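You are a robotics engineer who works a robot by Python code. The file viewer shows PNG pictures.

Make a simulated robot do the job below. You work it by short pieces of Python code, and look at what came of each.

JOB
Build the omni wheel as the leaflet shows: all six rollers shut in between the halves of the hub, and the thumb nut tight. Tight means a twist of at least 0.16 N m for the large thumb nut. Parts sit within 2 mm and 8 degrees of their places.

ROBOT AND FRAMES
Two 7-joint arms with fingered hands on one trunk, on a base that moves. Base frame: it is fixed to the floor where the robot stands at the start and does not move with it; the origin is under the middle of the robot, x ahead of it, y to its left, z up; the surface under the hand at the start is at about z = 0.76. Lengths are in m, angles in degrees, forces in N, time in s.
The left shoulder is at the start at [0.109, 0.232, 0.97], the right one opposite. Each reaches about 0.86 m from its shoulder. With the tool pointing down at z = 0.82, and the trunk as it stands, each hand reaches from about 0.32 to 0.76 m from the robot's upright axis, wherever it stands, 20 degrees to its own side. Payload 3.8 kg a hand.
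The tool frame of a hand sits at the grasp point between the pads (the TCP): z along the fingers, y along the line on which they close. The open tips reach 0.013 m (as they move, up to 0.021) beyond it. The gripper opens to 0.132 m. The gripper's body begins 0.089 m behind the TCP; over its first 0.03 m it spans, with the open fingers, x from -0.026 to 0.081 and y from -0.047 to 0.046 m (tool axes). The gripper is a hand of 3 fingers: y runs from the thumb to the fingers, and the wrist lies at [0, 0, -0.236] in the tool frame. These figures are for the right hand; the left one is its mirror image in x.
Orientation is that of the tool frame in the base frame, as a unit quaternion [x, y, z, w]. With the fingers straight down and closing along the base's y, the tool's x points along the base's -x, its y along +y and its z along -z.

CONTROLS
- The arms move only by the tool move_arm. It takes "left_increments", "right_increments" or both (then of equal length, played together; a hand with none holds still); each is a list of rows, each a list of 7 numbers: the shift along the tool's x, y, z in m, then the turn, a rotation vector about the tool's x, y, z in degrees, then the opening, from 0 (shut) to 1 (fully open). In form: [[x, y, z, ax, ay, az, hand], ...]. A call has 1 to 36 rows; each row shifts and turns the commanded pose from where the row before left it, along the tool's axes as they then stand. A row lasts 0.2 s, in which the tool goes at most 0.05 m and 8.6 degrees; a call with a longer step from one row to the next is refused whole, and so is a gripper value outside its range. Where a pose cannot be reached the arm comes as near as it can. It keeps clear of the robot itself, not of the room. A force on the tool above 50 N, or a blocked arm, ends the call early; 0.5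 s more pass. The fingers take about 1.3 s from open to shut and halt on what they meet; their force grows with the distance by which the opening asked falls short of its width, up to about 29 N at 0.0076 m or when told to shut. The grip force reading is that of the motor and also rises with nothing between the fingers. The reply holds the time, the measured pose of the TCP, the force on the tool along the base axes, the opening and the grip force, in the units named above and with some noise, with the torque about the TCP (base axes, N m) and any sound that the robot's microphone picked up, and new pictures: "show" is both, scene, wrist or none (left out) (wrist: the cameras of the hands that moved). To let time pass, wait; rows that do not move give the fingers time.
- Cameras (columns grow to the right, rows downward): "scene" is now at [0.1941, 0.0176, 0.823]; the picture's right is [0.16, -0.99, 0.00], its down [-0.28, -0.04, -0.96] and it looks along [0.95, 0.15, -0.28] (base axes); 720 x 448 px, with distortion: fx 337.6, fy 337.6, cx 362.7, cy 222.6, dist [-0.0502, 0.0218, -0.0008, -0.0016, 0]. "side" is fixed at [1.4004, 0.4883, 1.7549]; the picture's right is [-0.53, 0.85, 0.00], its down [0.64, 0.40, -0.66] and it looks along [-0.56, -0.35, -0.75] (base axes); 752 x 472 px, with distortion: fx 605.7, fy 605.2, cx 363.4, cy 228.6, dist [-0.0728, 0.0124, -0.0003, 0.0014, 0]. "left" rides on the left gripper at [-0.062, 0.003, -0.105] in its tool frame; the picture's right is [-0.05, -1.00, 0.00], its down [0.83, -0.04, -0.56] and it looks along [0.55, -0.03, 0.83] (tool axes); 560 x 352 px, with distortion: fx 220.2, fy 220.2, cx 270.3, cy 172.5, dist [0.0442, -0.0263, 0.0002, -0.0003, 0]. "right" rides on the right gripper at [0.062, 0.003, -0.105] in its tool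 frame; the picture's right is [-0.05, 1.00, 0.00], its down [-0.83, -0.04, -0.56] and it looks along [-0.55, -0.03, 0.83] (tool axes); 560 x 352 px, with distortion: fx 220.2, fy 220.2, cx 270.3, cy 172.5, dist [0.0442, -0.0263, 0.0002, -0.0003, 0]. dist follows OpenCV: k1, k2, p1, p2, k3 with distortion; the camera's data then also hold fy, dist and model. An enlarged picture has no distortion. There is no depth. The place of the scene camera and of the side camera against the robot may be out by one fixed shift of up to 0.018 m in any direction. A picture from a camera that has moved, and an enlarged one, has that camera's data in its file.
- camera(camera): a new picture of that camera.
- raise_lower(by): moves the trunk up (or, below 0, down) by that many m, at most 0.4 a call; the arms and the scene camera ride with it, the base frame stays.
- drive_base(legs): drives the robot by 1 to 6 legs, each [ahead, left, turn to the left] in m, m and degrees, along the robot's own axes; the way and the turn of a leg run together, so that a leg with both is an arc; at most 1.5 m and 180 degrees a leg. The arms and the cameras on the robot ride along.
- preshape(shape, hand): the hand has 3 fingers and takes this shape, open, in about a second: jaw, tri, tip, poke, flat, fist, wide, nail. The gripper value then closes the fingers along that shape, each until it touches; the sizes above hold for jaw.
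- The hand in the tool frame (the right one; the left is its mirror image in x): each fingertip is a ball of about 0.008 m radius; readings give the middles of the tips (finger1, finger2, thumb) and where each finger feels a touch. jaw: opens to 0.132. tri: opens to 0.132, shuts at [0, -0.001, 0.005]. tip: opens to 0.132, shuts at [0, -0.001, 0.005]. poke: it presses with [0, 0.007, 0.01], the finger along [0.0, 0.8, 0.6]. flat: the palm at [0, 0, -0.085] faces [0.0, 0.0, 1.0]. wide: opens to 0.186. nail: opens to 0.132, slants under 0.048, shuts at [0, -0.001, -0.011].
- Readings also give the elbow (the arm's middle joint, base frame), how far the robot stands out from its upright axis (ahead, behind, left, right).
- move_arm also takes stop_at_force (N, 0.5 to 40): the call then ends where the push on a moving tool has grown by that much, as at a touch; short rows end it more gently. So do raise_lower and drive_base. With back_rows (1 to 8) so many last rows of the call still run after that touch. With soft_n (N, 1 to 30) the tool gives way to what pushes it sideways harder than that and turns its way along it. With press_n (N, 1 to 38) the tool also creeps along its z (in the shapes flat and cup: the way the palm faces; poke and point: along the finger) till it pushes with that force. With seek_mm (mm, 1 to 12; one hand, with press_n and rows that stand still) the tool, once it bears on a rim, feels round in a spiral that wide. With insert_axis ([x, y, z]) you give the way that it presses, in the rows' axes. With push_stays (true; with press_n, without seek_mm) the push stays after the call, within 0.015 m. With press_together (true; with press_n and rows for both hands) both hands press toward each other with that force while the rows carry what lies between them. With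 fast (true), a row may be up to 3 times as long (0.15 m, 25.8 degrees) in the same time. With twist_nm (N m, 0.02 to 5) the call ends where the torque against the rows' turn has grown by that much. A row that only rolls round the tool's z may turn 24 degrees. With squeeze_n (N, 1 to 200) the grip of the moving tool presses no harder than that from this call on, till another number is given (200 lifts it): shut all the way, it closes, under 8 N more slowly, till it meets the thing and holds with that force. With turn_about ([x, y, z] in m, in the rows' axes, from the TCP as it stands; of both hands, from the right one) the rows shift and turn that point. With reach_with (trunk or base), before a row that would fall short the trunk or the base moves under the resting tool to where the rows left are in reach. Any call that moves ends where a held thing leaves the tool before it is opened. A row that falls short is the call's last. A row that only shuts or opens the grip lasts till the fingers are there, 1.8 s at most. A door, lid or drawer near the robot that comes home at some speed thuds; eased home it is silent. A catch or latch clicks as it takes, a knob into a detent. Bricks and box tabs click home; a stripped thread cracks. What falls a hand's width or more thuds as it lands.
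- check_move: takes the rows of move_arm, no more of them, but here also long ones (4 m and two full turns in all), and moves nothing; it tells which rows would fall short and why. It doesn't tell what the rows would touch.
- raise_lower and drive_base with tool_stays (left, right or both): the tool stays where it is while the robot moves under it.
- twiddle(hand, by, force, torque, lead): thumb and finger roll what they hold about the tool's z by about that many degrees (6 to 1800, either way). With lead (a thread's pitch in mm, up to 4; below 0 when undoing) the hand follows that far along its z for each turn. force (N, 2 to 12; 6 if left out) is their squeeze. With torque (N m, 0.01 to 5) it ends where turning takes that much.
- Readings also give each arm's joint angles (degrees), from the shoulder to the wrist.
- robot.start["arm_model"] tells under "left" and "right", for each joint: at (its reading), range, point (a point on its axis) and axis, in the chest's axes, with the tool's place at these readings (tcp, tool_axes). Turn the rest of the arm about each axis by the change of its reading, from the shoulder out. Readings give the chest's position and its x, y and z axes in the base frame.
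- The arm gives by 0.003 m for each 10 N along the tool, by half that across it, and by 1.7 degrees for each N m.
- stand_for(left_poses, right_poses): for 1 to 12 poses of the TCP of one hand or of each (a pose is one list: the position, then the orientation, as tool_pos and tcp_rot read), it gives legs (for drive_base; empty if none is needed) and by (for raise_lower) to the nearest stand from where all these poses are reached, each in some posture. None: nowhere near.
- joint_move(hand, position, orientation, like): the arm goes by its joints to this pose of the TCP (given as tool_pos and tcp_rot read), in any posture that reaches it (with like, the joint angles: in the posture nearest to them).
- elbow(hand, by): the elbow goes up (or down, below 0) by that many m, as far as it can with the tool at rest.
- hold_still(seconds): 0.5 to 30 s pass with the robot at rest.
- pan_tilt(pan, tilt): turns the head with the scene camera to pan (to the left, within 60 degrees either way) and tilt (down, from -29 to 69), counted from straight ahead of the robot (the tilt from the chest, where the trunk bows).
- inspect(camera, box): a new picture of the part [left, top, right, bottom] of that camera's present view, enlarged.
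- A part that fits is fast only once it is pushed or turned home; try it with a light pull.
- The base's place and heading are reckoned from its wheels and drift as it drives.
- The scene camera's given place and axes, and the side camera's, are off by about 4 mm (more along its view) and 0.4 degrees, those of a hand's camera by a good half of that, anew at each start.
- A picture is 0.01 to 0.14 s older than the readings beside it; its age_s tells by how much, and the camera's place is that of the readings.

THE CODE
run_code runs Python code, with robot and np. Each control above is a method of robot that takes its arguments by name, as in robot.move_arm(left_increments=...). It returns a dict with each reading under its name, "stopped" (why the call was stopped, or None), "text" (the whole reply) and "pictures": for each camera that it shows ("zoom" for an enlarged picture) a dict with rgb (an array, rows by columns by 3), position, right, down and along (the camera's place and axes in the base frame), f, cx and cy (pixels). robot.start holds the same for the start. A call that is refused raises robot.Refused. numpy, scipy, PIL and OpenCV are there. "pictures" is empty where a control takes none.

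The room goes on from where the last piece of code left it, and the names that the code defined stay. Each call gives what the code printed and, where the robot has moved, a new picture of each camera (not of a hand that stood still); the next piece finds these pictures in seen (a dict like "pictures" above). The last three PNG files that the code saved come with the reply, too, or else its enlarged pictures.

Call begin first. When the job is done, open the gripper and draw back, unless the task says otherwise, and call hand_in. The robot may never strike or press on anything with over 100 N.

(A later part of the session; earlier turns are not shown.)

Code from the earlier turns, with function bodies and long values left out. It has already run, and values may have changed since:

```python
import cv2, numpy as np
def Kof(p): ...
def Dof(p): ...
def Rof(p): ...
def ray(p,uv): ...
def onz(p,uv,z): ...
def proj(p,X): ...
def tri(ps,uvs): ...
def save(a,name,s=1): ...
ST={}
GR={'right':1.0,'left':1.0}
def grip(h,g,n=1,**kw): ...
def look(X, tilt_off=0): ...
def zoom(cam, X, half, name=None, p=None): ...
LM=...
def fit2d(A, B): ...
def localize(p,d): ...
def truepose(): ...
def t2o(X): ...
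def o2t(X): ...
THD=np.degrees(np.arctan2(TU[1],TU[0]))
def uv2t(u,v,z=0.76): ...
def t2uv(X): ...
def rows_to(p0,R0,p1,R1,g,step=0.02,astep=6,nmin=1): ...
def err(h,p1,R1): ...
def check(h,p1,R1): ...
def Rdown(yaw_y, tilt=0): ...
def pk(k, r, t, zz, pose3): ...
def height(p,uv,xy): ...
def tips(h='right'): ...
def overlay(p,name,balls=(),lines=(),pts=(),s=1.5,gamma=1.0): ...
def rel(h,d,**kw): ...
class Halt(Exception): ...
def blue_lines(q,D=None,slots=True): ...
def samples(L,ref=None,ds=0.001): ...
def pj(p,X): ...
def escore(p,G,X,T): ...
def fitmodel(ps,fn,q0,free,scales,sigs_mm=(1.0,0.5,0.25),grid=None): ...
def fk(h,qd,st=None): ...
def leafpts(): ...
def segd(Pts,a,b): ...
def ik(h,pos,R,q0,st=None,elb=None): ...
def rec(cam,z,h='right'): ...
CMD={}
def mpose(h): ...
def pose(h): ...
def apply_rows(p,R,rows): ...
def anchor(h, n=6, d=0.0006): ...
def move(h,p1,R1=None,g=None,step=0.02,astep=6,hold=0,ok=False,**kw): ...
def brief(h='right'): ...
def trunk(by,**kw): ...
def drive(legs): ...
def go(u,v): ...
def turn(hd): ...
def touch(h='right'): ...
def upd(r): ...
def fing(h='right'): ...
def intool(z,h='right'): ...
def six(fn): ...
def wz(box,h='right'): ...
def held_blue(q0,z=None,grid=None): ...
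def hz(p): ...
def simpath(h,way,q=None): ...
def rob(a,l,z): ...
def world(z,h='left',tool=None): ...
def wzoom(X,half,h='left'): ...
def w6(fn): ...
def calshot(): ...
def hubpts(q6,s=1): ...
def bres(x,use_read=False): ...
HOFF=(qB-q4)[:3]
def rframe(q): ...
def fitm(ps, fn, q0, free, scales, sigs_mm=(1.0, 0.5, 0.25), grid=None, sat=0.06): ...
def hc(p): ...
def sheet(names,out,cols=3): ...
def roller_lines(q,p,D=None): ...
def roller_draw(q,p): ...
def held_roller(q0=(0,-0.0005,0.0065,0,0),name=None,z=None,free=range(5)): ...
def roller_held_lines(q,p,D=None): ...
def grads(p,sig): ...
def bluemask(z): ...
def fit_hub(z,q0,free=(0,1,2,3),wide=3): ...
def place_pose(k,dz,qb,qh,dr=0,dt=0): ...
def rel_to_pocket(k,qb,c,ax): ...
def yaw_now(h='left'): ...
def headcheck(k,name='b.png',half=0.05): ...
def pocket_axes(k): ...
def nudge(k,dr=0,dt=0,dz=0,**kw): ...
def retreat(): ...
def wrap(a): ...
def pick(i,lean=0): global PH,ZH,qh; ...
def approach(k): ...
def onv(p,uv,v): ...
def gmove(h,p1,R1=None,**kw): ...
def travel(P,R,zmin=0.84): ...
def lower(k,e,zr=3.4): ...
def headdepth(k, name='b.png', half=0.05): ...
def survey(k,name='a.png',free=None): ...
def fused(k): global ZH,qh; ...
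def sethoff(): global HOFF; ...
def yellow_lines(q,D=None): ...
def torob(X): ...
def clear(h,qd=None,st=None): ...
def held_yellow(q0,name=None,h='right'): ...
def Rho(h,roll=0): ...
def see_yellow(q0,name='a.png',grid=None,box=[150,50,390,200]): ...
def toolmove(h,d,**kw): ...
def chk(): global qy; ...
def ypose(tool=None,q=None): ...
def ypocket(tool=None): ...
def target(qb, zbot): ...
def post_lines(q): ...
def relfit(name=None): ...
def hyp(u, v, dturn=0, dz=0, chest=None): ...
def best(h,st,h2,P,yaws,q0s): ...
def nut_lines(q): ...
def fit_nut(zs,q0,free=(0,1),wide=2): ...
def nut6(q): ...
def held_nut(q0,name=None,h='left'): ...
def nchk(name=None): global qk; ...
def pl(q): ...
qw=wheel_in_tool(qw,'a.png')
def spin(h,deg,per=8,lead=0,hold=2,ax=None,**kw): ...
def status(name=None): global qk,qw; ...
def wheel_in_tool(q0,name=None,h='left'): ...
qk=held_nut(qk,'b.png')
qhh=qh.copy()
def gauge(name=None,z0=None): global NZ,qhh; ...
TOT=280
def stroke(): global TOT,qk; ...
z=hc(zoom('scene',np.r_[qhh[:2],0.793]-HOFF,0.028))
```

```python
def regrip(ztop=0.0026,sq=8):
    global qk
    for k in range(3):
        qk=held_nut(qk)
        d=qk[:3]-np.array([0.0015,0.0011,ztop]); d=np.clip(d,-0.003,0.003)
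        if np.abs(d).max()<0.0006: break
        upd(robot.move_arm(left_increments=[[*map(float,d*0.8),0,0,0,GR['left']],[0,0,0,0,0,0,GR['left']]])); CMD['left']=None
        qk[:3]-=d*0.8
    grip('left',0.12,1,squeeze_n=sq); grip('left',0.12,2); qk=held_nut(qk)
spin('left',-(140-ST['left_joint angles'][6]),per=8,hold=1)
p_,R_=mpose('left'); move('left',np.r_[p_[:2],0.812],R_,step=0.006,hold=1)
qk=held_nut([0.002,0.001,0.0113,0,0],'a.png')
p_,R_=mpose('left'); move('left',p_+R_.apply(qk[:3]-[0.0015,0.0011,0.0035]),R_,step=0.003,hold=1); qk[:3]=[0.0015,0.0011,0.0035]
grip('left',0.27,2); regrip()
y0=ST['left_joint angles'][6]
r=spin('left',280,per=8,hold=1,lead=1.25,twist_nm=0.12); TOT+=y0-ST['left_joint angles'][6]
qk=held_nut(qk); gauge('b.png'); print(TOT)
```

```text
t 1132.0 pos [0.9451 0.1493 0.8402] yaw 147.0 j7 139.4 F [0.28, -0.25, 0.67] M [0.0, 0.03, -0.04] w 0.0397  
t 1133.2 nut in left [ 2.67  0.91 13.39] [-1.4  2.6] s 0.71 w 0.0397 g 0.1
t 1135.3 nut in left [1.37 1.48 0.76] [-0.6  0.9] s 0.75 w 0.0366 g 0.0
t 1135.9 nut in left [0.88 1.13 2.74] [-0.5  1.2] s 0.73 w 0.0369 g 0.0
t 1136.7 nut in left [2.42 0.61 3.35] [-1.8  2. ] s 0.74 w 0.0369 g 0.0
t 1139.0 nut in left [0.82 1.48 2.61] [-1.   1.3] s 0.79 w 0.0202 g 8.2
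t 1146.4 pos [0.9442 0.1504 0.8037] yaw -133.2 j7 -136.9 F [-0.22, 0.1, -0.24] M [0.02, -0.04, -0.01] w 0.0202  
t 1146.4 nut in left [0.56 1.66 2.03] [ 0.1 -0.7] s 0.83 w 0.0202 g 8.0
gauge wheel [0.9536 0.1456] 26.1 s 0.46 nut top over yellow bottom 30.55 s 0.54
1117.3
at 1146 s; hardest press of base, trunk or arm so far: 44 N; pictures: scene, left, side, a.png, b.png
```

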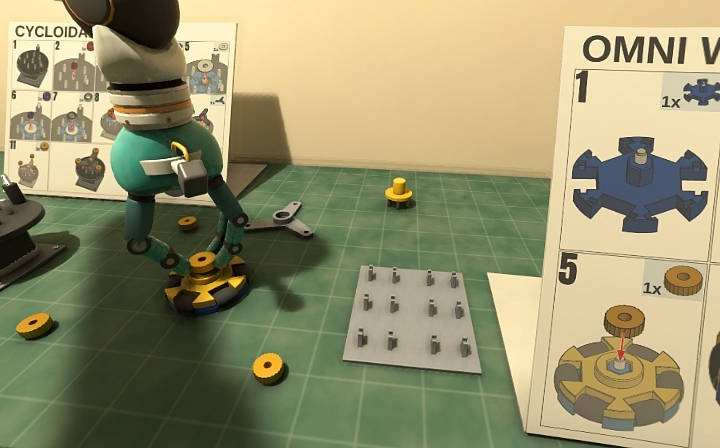

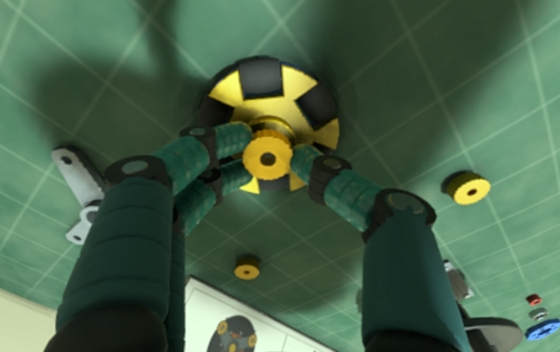

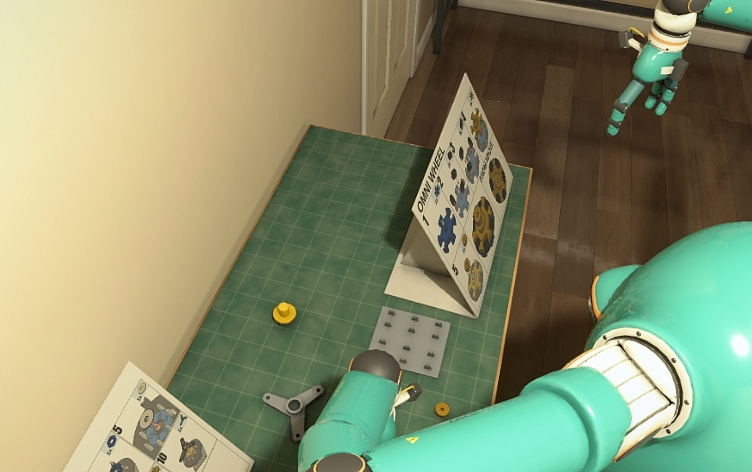

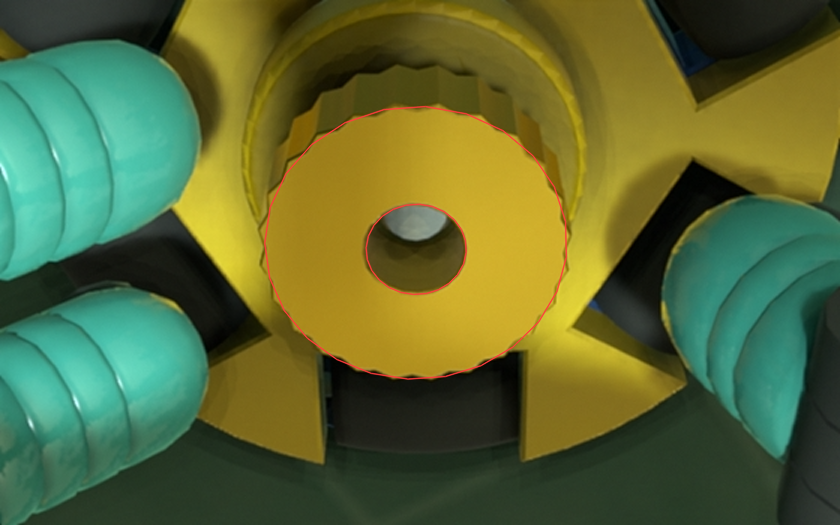

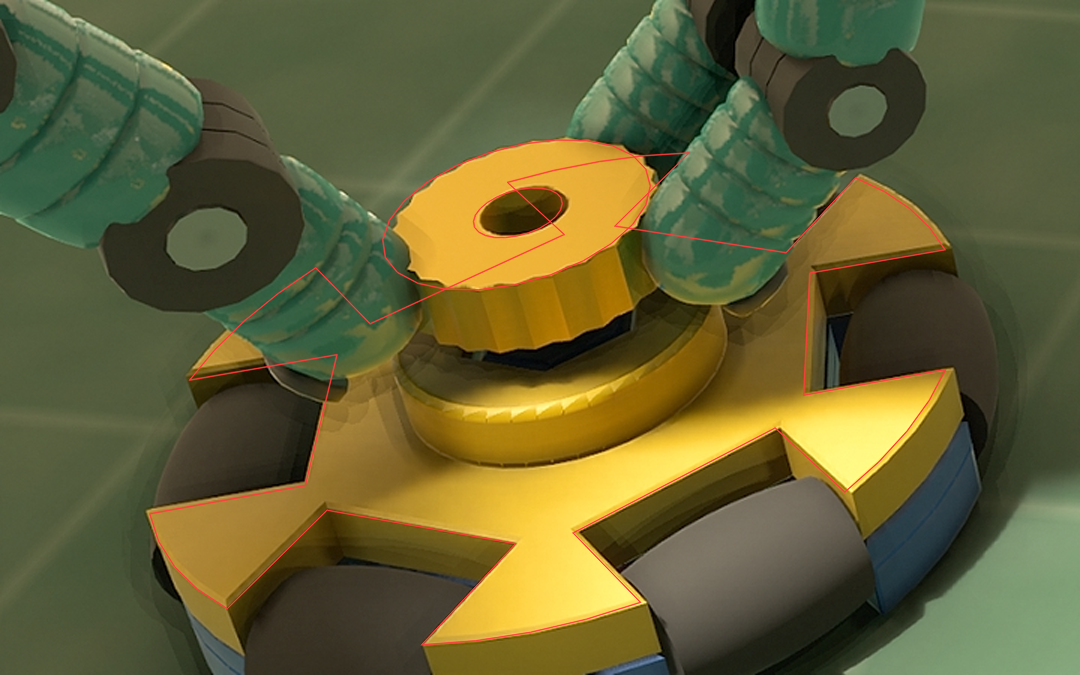

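```python
import io,contextlib
def quiet(f,*a,**k):
    with contextlib.redirect_stdout(io.StringIO()): return f(*a,**k)
def stroke2():
    global qk,qw,TOT
    grip('left',0.27,2)
    quiet(spin,'left',-(140-ST['left_joint angles'][6]),per=8,hold=1)
    quiet(regrip); print('grip',(qk[:3]*1e3).round(1))
    qw=quiet(wheel_in_tool,qw); log=[]
    for i in range(7):
        a0=np.degrees(qw[3])
        r=quiet(spin,'left',40,per=8,hold=2,lead=1.6,twist_nm=0.12)
        qw=quiet(wheel_in_tool,qw); da=(np.degrees(qw[3])-a0+50)%60-50
        log.append((round(da,1),ST['left_moment'][2],ST['left_mean force'][2])); TOT+=40
        if r['stopped'] or da<-30: break
    print(log,r['stopped']); qk=held_nut(qk); gauge('b.png')
    return r['stopped'] or da<-30
for i in range(3):
    if stroke2(): break
```

```text
grip [1.3 0.7 1.3]
[(np.float64(-2.0), 0.04, -0.2), (np.float64(-2.5), 0.06, -0.25), (np.float64(-5.6), 0.03, 0.02), (np.float64(-27.4), 0.02, -0.01), (np.float64(-26.6), 0.01, -0.05), (np.float64(-31.1), 0.01, 0.07)] None
t 1167.9 nut in left [1.14 0.62 1.24] [-0.5  0.1] s 0.81 w 0.0214 g 8.1
gauge wheel [0.9512 0.144 ] 50.3 s 0.45 nut top over yellow bottom 30.18 s 0.56
at 1168 s; hardest press of base, trunk or arm so far: 44 N; pictures: scene, left, side, b.png
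```

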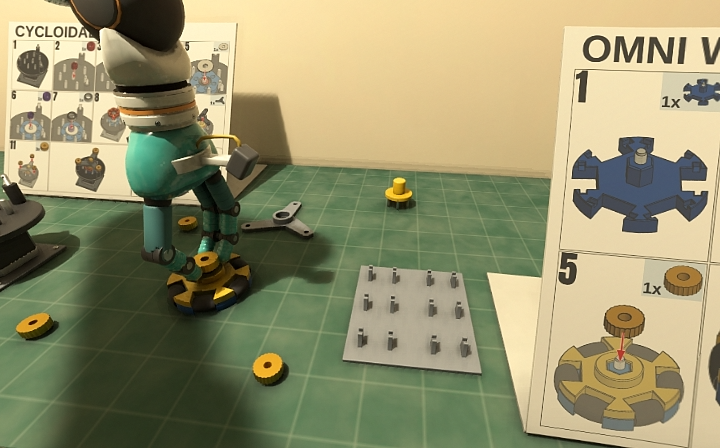

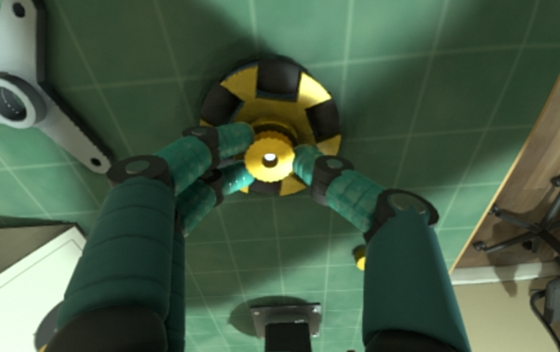

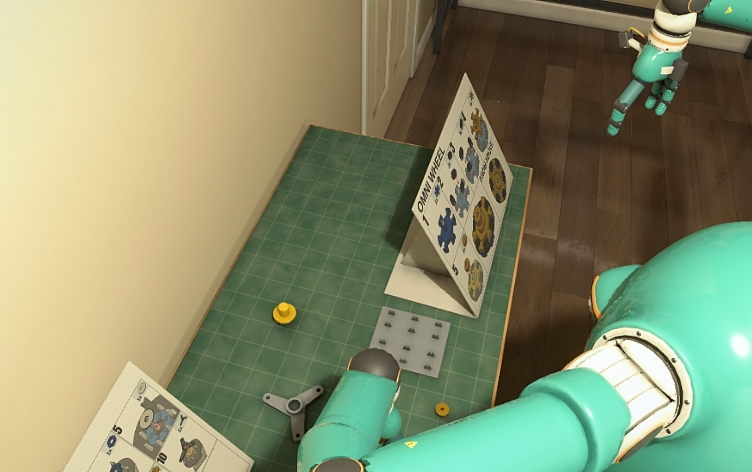

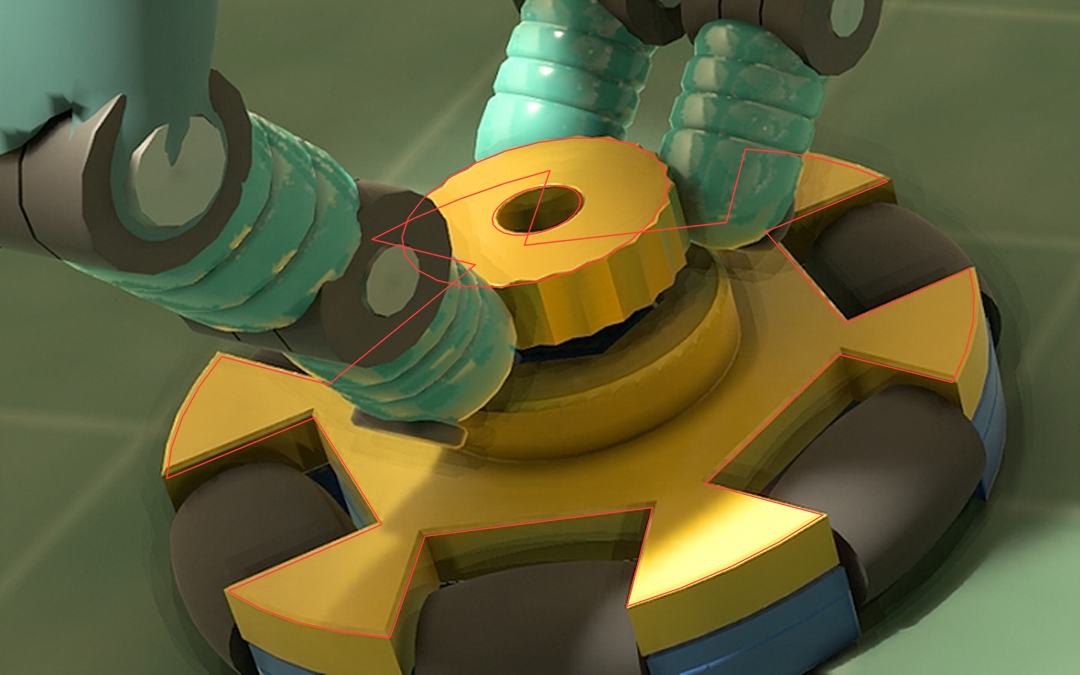

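```python
def stroke2():
    global qk,qw,TOT
    grip('left',0.27,2)
    quiet(spin,'left',-(140-ST['left_joint angles'][6]),per=8,hold=1)
    quiet(regrip,0.0034,12); print('grip',(qk[:3]*1e3).round(1))
    qw=quiet(wheel_in_tool,qw); log=[]
    for i in range(7):
        a0=np.degrees(qw[3])
        r=quiet(spin,'left',40,per=8,hold=2,press_n=2,twist_nm=0.12)
        qw=quiet(wheel_in_tool,qw); da=float((np.degrees(qw[3])-a0+50)%60-50)
        log.append((round(da,1),ST['left_moment'][2],ST['left_mean force'][2])); TOT+=40
        if r['stopped'] or da<-25: break
    print(log,r['stopped']); qk=held_nut(qk); gauge('b.png')
    return r['stopped'] or da<-25
for i in range(2):
    if stroke2(): break
```

```text
grip [1.1 0.7 2.2]
[(-2.0, 0.03, 2.46), (-2.4, 0.01, 1.86), (-2.8, -0.01, 1.91), (-1.5, 0.02, 1.1), (-2.4, 0.04, 2.86), (-3.6, 0.04, 2.24), (-3.1, 0.03, 1.95)] None
t 1191.4 nut in left [-0.42  0.73  0.99] [ 1.8 -1.3] s 0.83 w 0.0223 g 11.9
gauge wheel [0.9487 0.1441] 32.5 s 0.47 nut top over yellow bottom 29.25 s 0.69
grip [1.  1.3 2.6]
[(-22.8, 0.09, 1.27), (-36.1, 0.05, 2.21)] None
t 1207.1 nut in left [0.02 1.83 2.86] [-0.1  1.5] s 0.59 w 0.0206 g 11.6
gauge wheel [0.9506 0.1437] 33.5 s 0.45 nut top over yellow bottom 29.16 s 0.58
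at 1207 s; hardest press of base, trunk or arm so far: 44 N; pictures: scene, left, side, b.png
```

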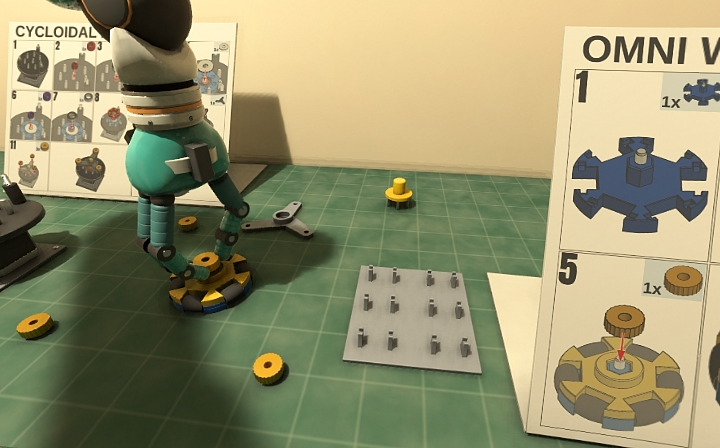

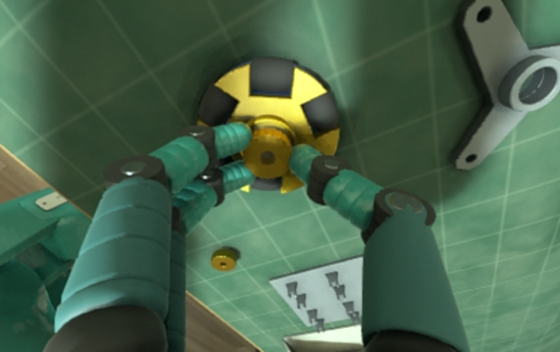

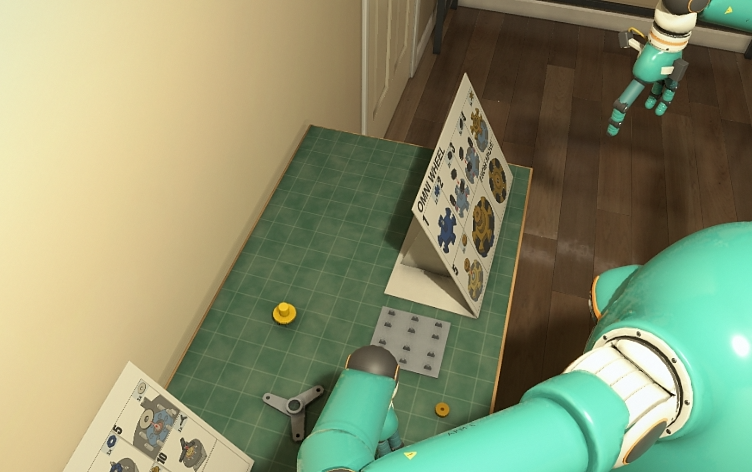

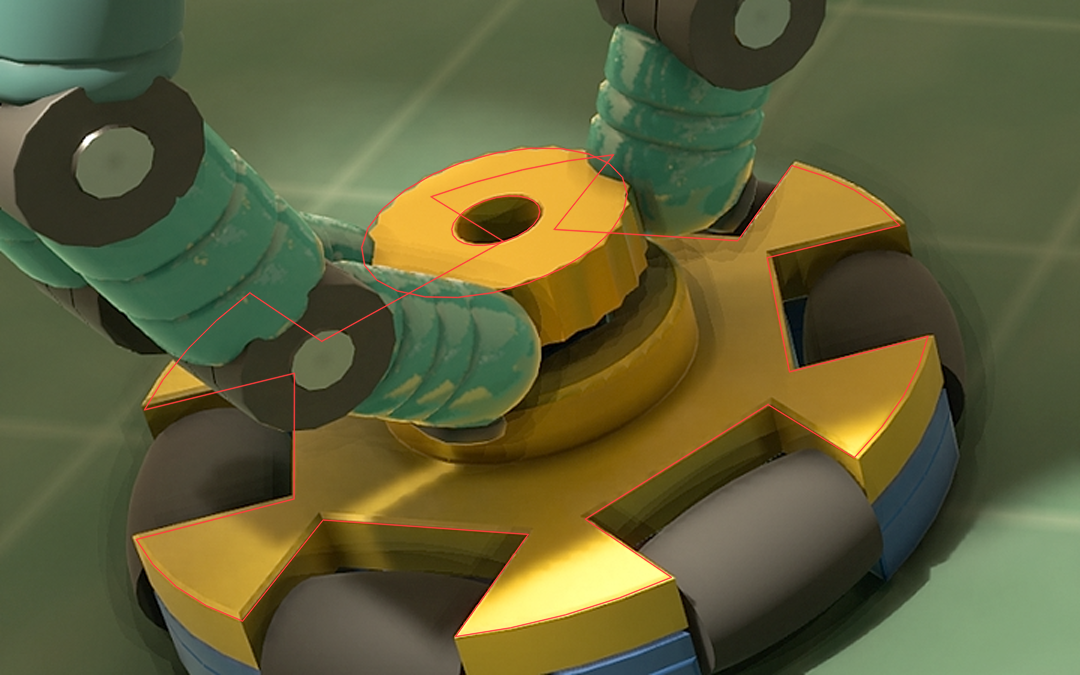

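```python
grip('left',0.30,2); CMD['left']=None
rel('left',[0,0,0.04],step=0.006,hold=1)
gauge('a.png')
qw=wheel_in_tool(qw); LM['hub']=tuple(o2t(np.array([qw[0],qw[1],0.8005]))); print(t2uv(np.array(LM['hub'])))
hd=ST['robot x, y, heading'][2]
W=[(rob(0.33,0.38,0.90),Rdown(hd+130)),(rob(0.39,0.33,1.03),Rdown(hd+100))]
simpath('left',W)
for P,R in W: gmove('left',P,R,step=0.025,seg=0.05)
go(0.83,0.335); print(t2uv(o2t(pose('left')[0])),t2uv(o2t(pose('right')[0])))
turn(THD-90); sethoff()
print(t2uv(o2t(pose('left')[0])),t2uv(o2t(pose('right')[0])),clear('right'))
p=hc(look(t2o(uv2t(0.72,-0.2))))
overlay(p,'b.png',pts=[t2o(np.array(LM[k])) for k in ('nut2','nut3','nut4','hub','star','tray2','tray3','lb_far')],s=2)
```

```text
gauge wheel [0.9505 0.1435] 32.9 s 0.53 nut top over yellow bottom 29.06 s 0.80
wheel [0.939  0.1465 0.7732] 33.49 s 0.91 in tool [-2.55  2.92 67.18]
[ 0.7597 -0.1748  0.8005]
 -> [ 0.7   -0.223  0.9  ] err 0.0 clear 0.200 [ 26. 101. -19. 128. -87.  77.  -7.] elbow [ 0.98 -0.15  1.2 ]
 -> [ 0.624 -0.24   1.03 ] err 0.0 clear 0.161 [ 62.  83. -23. 118. -80. 109. -29.] elbow [ 0.9  -0.21  1.16]
min clearance 0.198
min clearance 0.161
drive None [0.8246 0.3387 0.    ] -112.87570241870539
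[ 0.8442 -0.1739  1.0312] [0.4086 0.1988 1.1109]
drive None [0.8285 0.3383 0.    ] -72.87570241870539
[ 1.1669 -0.0453  1.0311] [ 0.5937 -0.04    1.1098] (np.float64(0.23943571457507637), np.float64(0.4874065616166187))
at 1224 s; hardest press of base, trunk or arm so far: 44 N; pictures: scene, right, left, side, a.png, b.png
```

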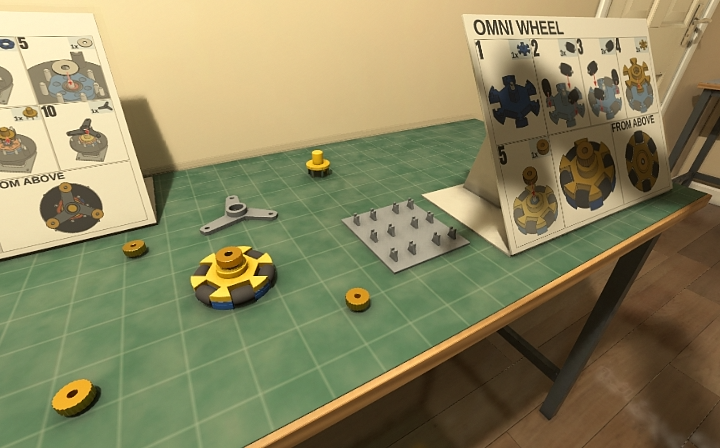

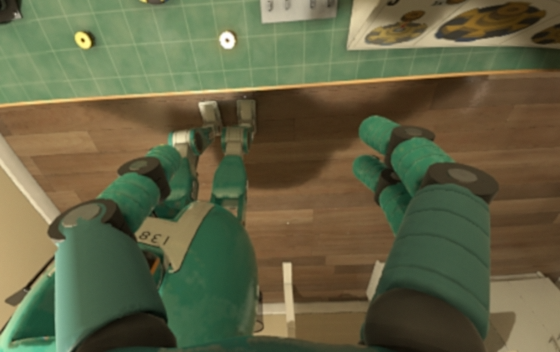

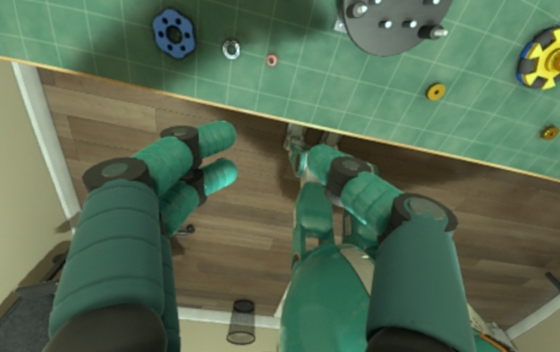

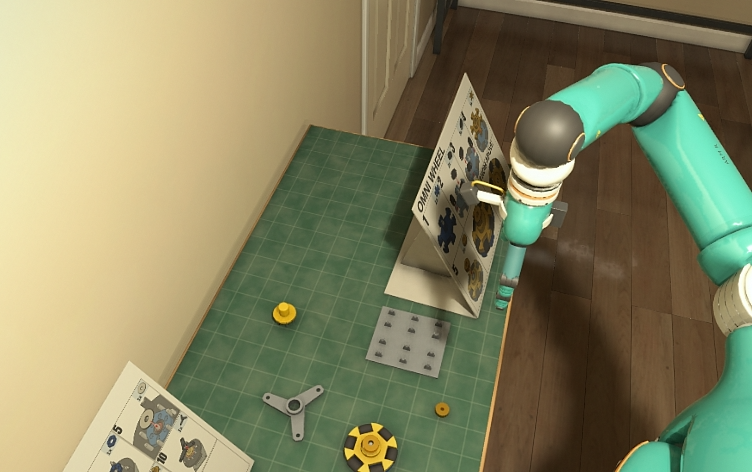

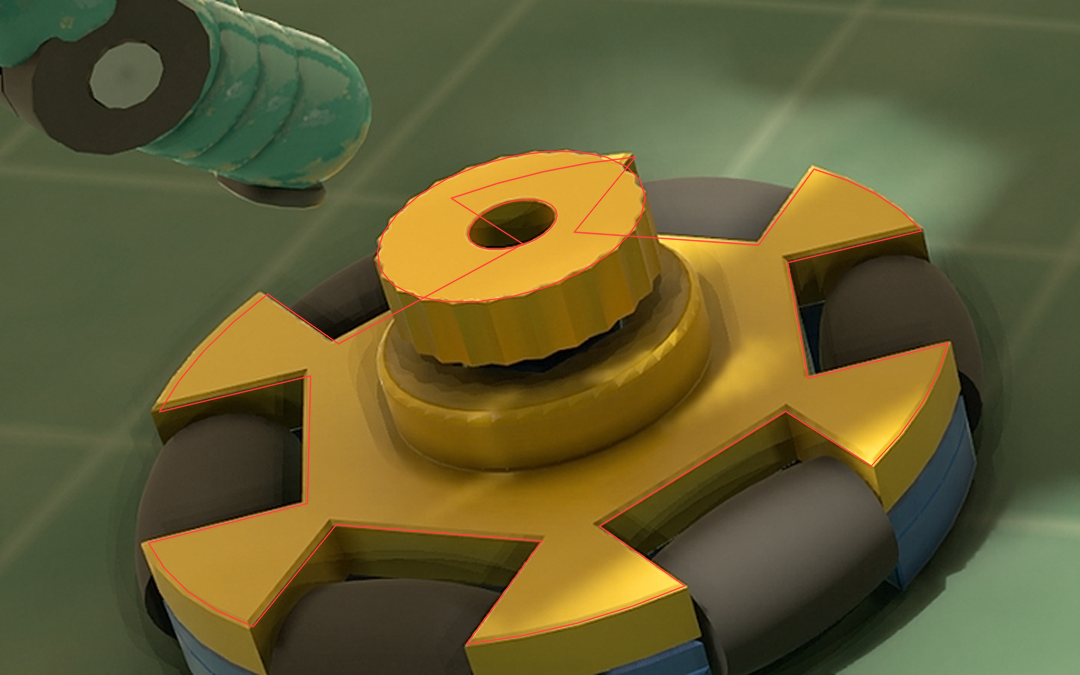

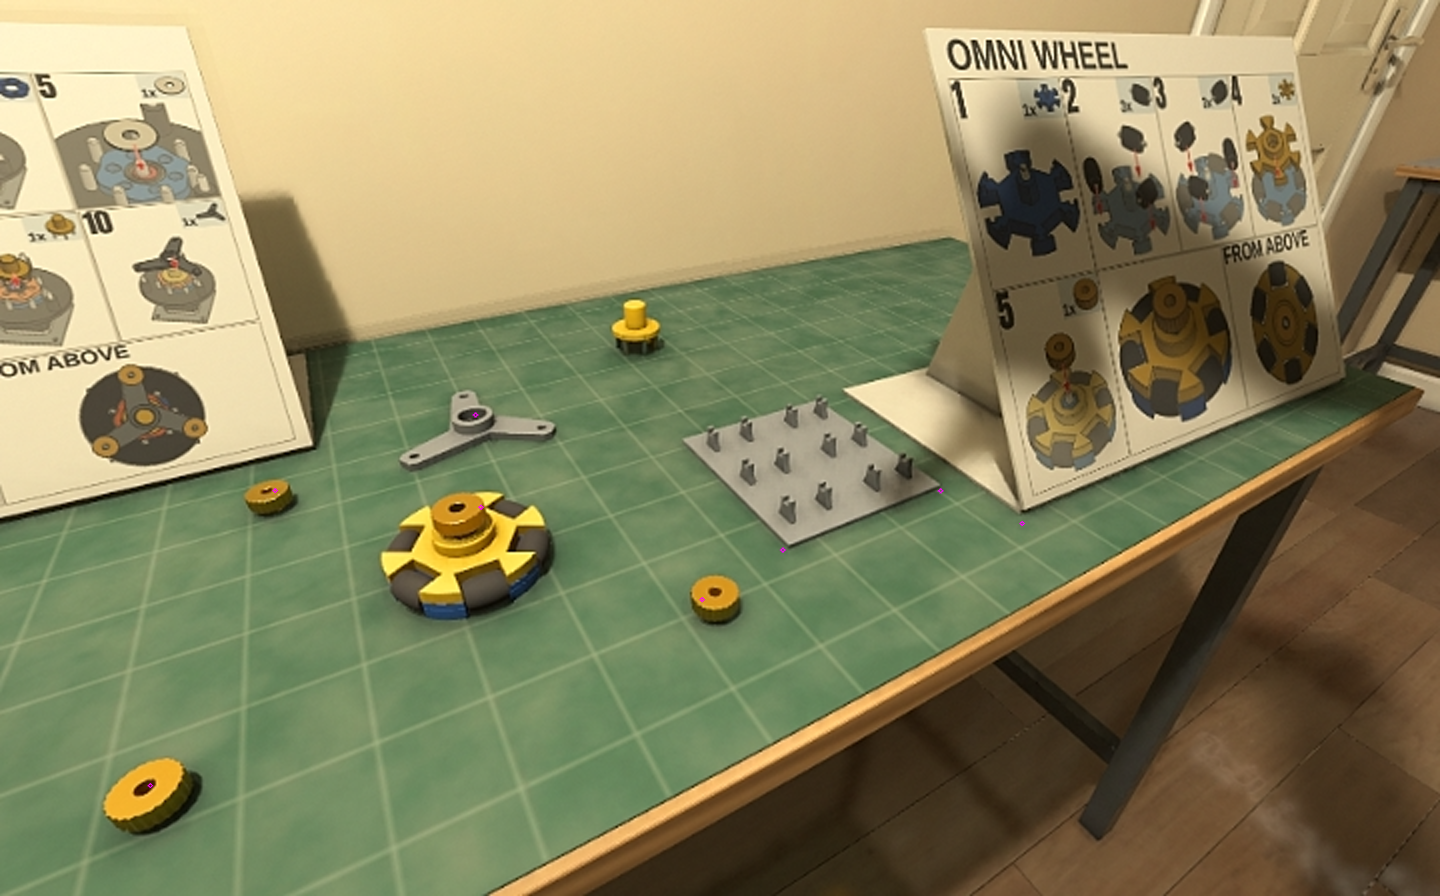

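```python
localize(p,{'nut2':(357.3,296),'nut3':(73,394.5),'nut4':(134,245),'star':(237,207),'tray2':(470,241.5),'tray3':(395,272),'lb_far':(511,255.5)})
print(t2uv(truepose()[0]),truepose()[1]-(THD-90))
z=robot.inspect(camera='scene',box=[540,125,670,215])['pictures']['zoom']; overlay(z,'a.png',s=1.5,gamma=0.7)
c=onz(p,(229,254),0.8005); ph=hc(look(c)); qhh=np.array([c[0],c[1],0.7717,0.5])
zh=hc(zoom('scene',np.r_[c[:2],0.785]-HOFF,0.07)); g=np.arange(-10,10.1,2)
qhh,s=fitmodel([zh],yellow_lines,qhh,[0,1,3],[1e-3,1e-3,np.radians(1.5)],sigs_mm=(1.2,0.4,0.25),grid=[g,g,np.arange(-20,20,2)])
gauge('b.png'); print(t2uv(o2t(qhh[:3])))
hd=ST['robot x, y, heading'][2]
print('spokes rel. to heading',[(round((np.degrees(qhh[3])+30+60*k-hd+180)%360-180)) for k in range(6)])
```

```text
drift 12.669097949073256 [ 0.1758 -0.0452] res 0.006016751552415878 true pose [1.0009 0.818 ] -74.13090205092674
[0.8429 0.3372 0.    ] 0.44312757705519346
gauge wheel [0.9536 0.1443] 34.3 s 0.82 nut top over yellow bottom 28.78 s 0.72
[ 0.7774 -0.1772  0.7717]
spokes rel. to heading [151, -149, -89, -29, 31, 91]
at 1225 s; hardest press of base, trunk or arm so far: 44 N; pictures: scene, side, a.png, b.png
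```

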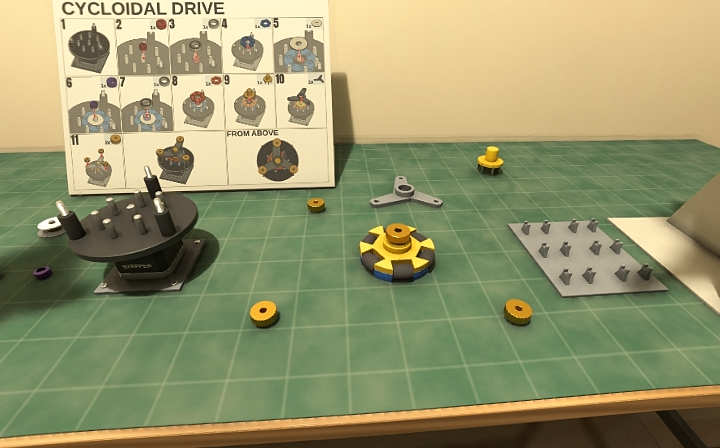

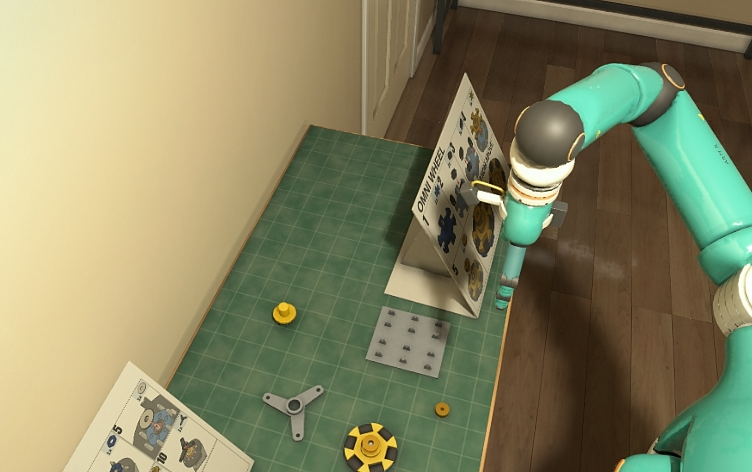

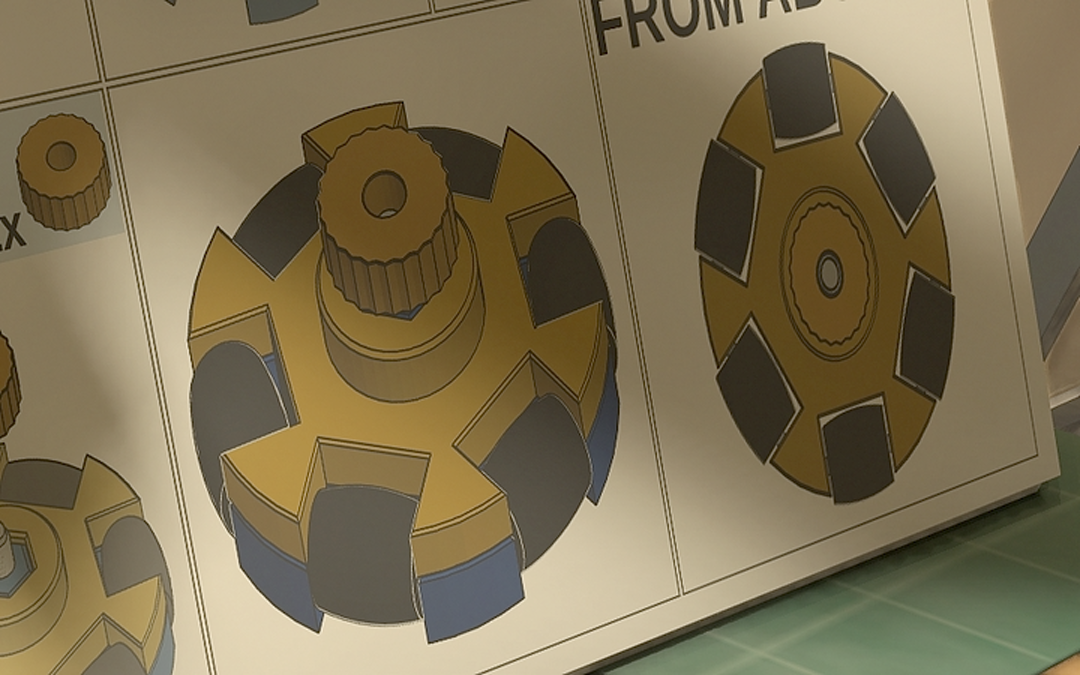

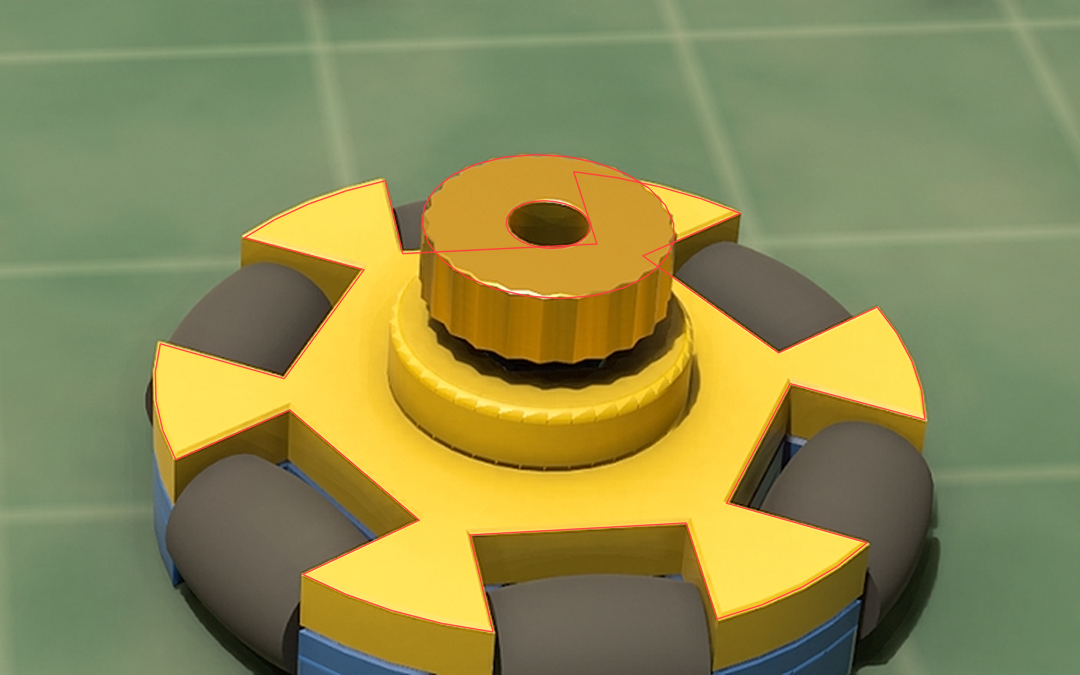

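```python
aw=hd-149; A=np.array([np.cos(np.radians(aw)),np.sin(np.radians(aw)),0])
Rr=Rdown(aw)
Ctr=np.r_[qhh[:2],0]
W=[(rob(0.40,-0.17,0.98),Rdown(hd-120)),(Ctr+0.14*A+[0,0,0.90],Rr),(Ctr+0.14*A+[0,0,0.83],Rr),(Ctr+0.14*A+[0,0,0.775],Rr)]
simpath('right',W)
gmove('right',*W[0],step=0.025,seg=0.05)
upd(robot.preshape(shape='wide',hand='right')); grip('right',1.0,3); fing('right')
gmove('right',*W[1],step=0.02,seg=0.05); gmove('right',*W[2],step=0.015,seg=0.05); anchor('right',6)
zr=wzoom(np.r_[qhh[:2],0.78],0.09,'right'); g=np.arange(-10,10.1,2)
qr,s=fitmodel([zr],yellow_lines,qhh,[0,1,3],[1e-3,1e-3,np.radians(1.5)],sigs_mm=(1.2,0.5,0.3),grid=[g,g,[-1,0,1]])
print(qr[:3],np.degrees(qr[3]),s,pose('right')[1].inv().apply(qr[:3]-pose('right')[0])); overlay(zr,'a.png',lines=yellow_lines(qr),s=2)
```

```text
-> [ 0.676 -0.064  0.98 ] err 0.0 clear 0.216 [ 95.  68. -65. 122. -82.  92.  15.] elbow [0.4  0.04 1.2 ]
 -> [ 0.704 -0.058  0.9  ] err 0.0 clear 0.177 [ 89.  61. -71. 122. -93.  86.  49.] elbow [0.42 0.02 1.16]
 -> [ 0.704 -0.058  0.83 ] err 0.0 clear 0.153 [  82.   57.  -76.  119. -102.   81.   49.] elbow [0.42 0.02 1.12]
 -> [ 0.704 -0.058  0.775] err 0.0 clear 0.137 [  78.   54.  -79.  115. -109.   77.   48.] elbow [0.43 0.02 1.09]
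min clearance 0.216
  w 0.1855 g 0.0 tips [[11.5, 101.9, -11.9], [-12.0, 101.5, -10.7], [0.0, -102.2, -16.5]] touch None
min clearance 0.177
min clearance 0.153
[0.9508 0.1471 0.7717] 34.63103570825134 0.8522593558382464 [ 0.003  -0.1348  0.0563]
at 1237 s; hardest press of base, trunk or arm so far: 44 N; pictures: scene, right, side, a.png
```

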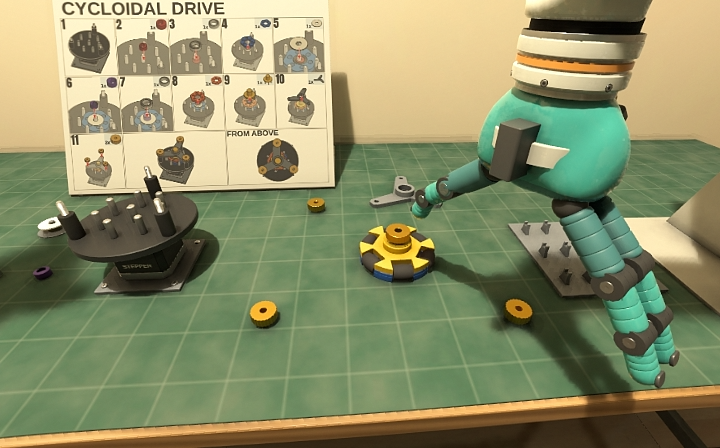

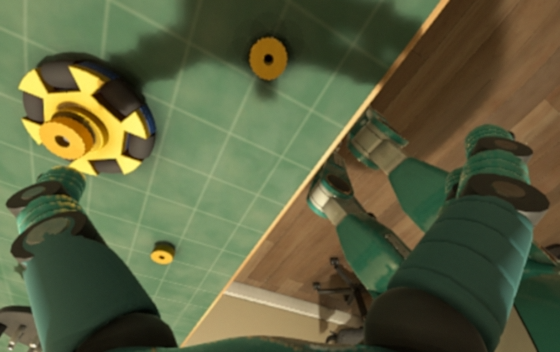

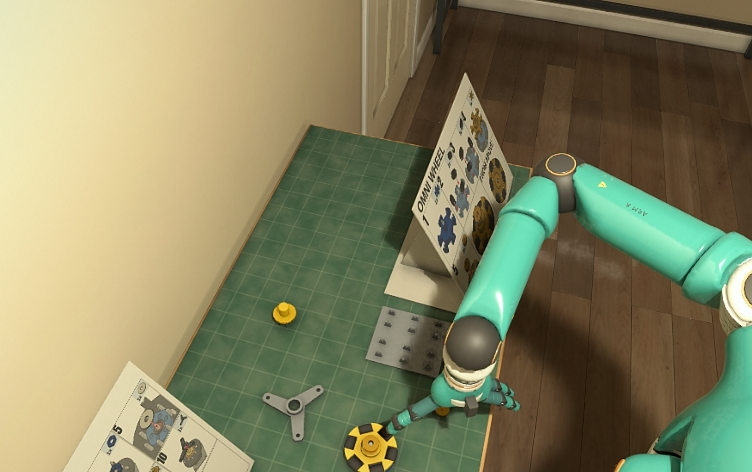

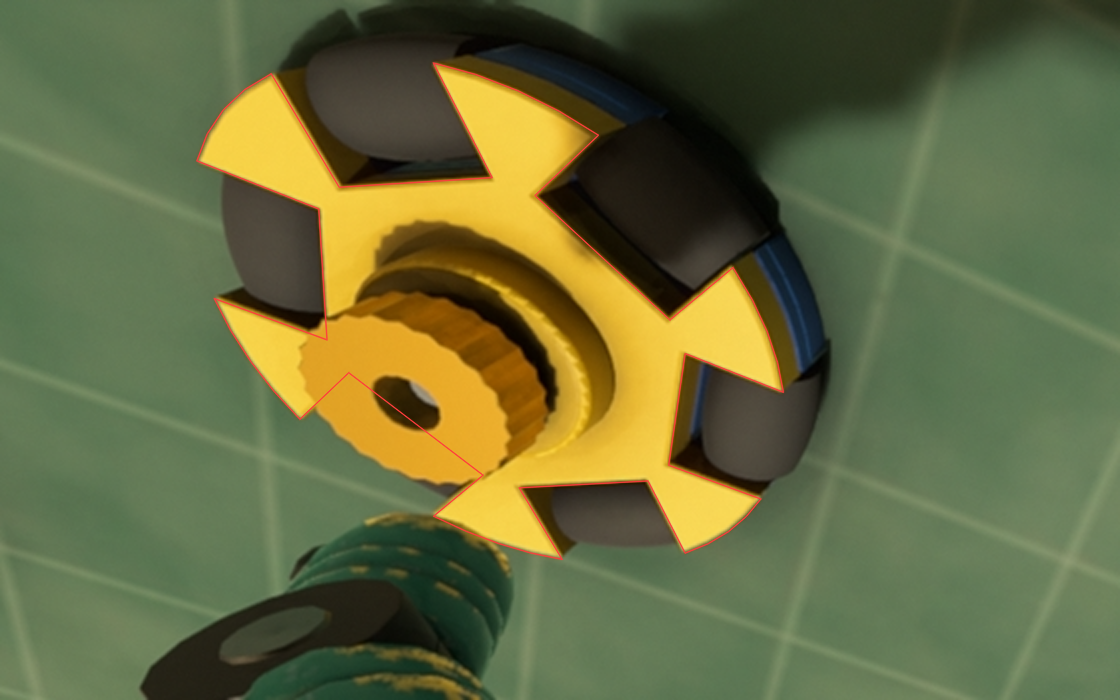

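```python
p_,R_=pose('right'); w=R_.inv().apply(qr[:3]-p_)
move('right',p_+R_.apply([w[0],w[1]+0.1402,0])+[0,0,-0.045],R_,step=0.008,hold=1)
zr=wzoom(np.r_[qr[:2],0.78],0.08,'right'); g=np.arange(-4,4.1,2)
qr2,s=fitmodel([zr],yellow_lines,qr,[0,1,3],[1e-3,1e-3,np.radians(1.5)],sigs_mm=(1.2,0.5,0.3),grid=[g,g,[-1,0,1]])
print(s,pose('right')[1].inv().apply(qr2[:3]-pose('right')[0])); overlay(zr,'a.png',lines=yellow_lines(qr2),s=1.5)
r=rel('right',[0,0,-0.02],step=0.002,stop_at_force=2,ok=True); brief('right'); fing('right')
zh=zoom('scene',np.r_[qhh[:2],0.79]-HOFF,0.08); overlay(zh,'b.png',s=1.5)
```

```text
0.5171379638368964 [ 0.0001 -0.1401  0.0113]
STOPPED stopped in row 10 (right hand): the force on the tool changed by as much as was asked; the commanded pose now lies on the row's line, as far along as the tool got
right t 1241.1 pos [0.8713 0.2636 0.7714] cmd None z [ 0.002  0.001 -1.   ] yaw_y 124.2 F [-0.9, 0.4, 1.1] M [-0.14, -0.08, 0.02] w 0.1855 g 0.1 stop stopped in row 10 (right hand): the force on the tool changed by as much as was asked; the commanded pose now lies on the row's line, as far along as the tool got
  w 0.1855 g 0.1 tips [[11.5, 101.9, -11.9], [-12.0, 101.5, -10.7], [0.1, -103.0, -16.1]] touch [None, None, [-0.0004, -0.1028, -0.0076]]
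at 1241 s; hardest press of base, trunk or arm so far: 44 N; pictures: scene, right, side, a.png, b.png
```

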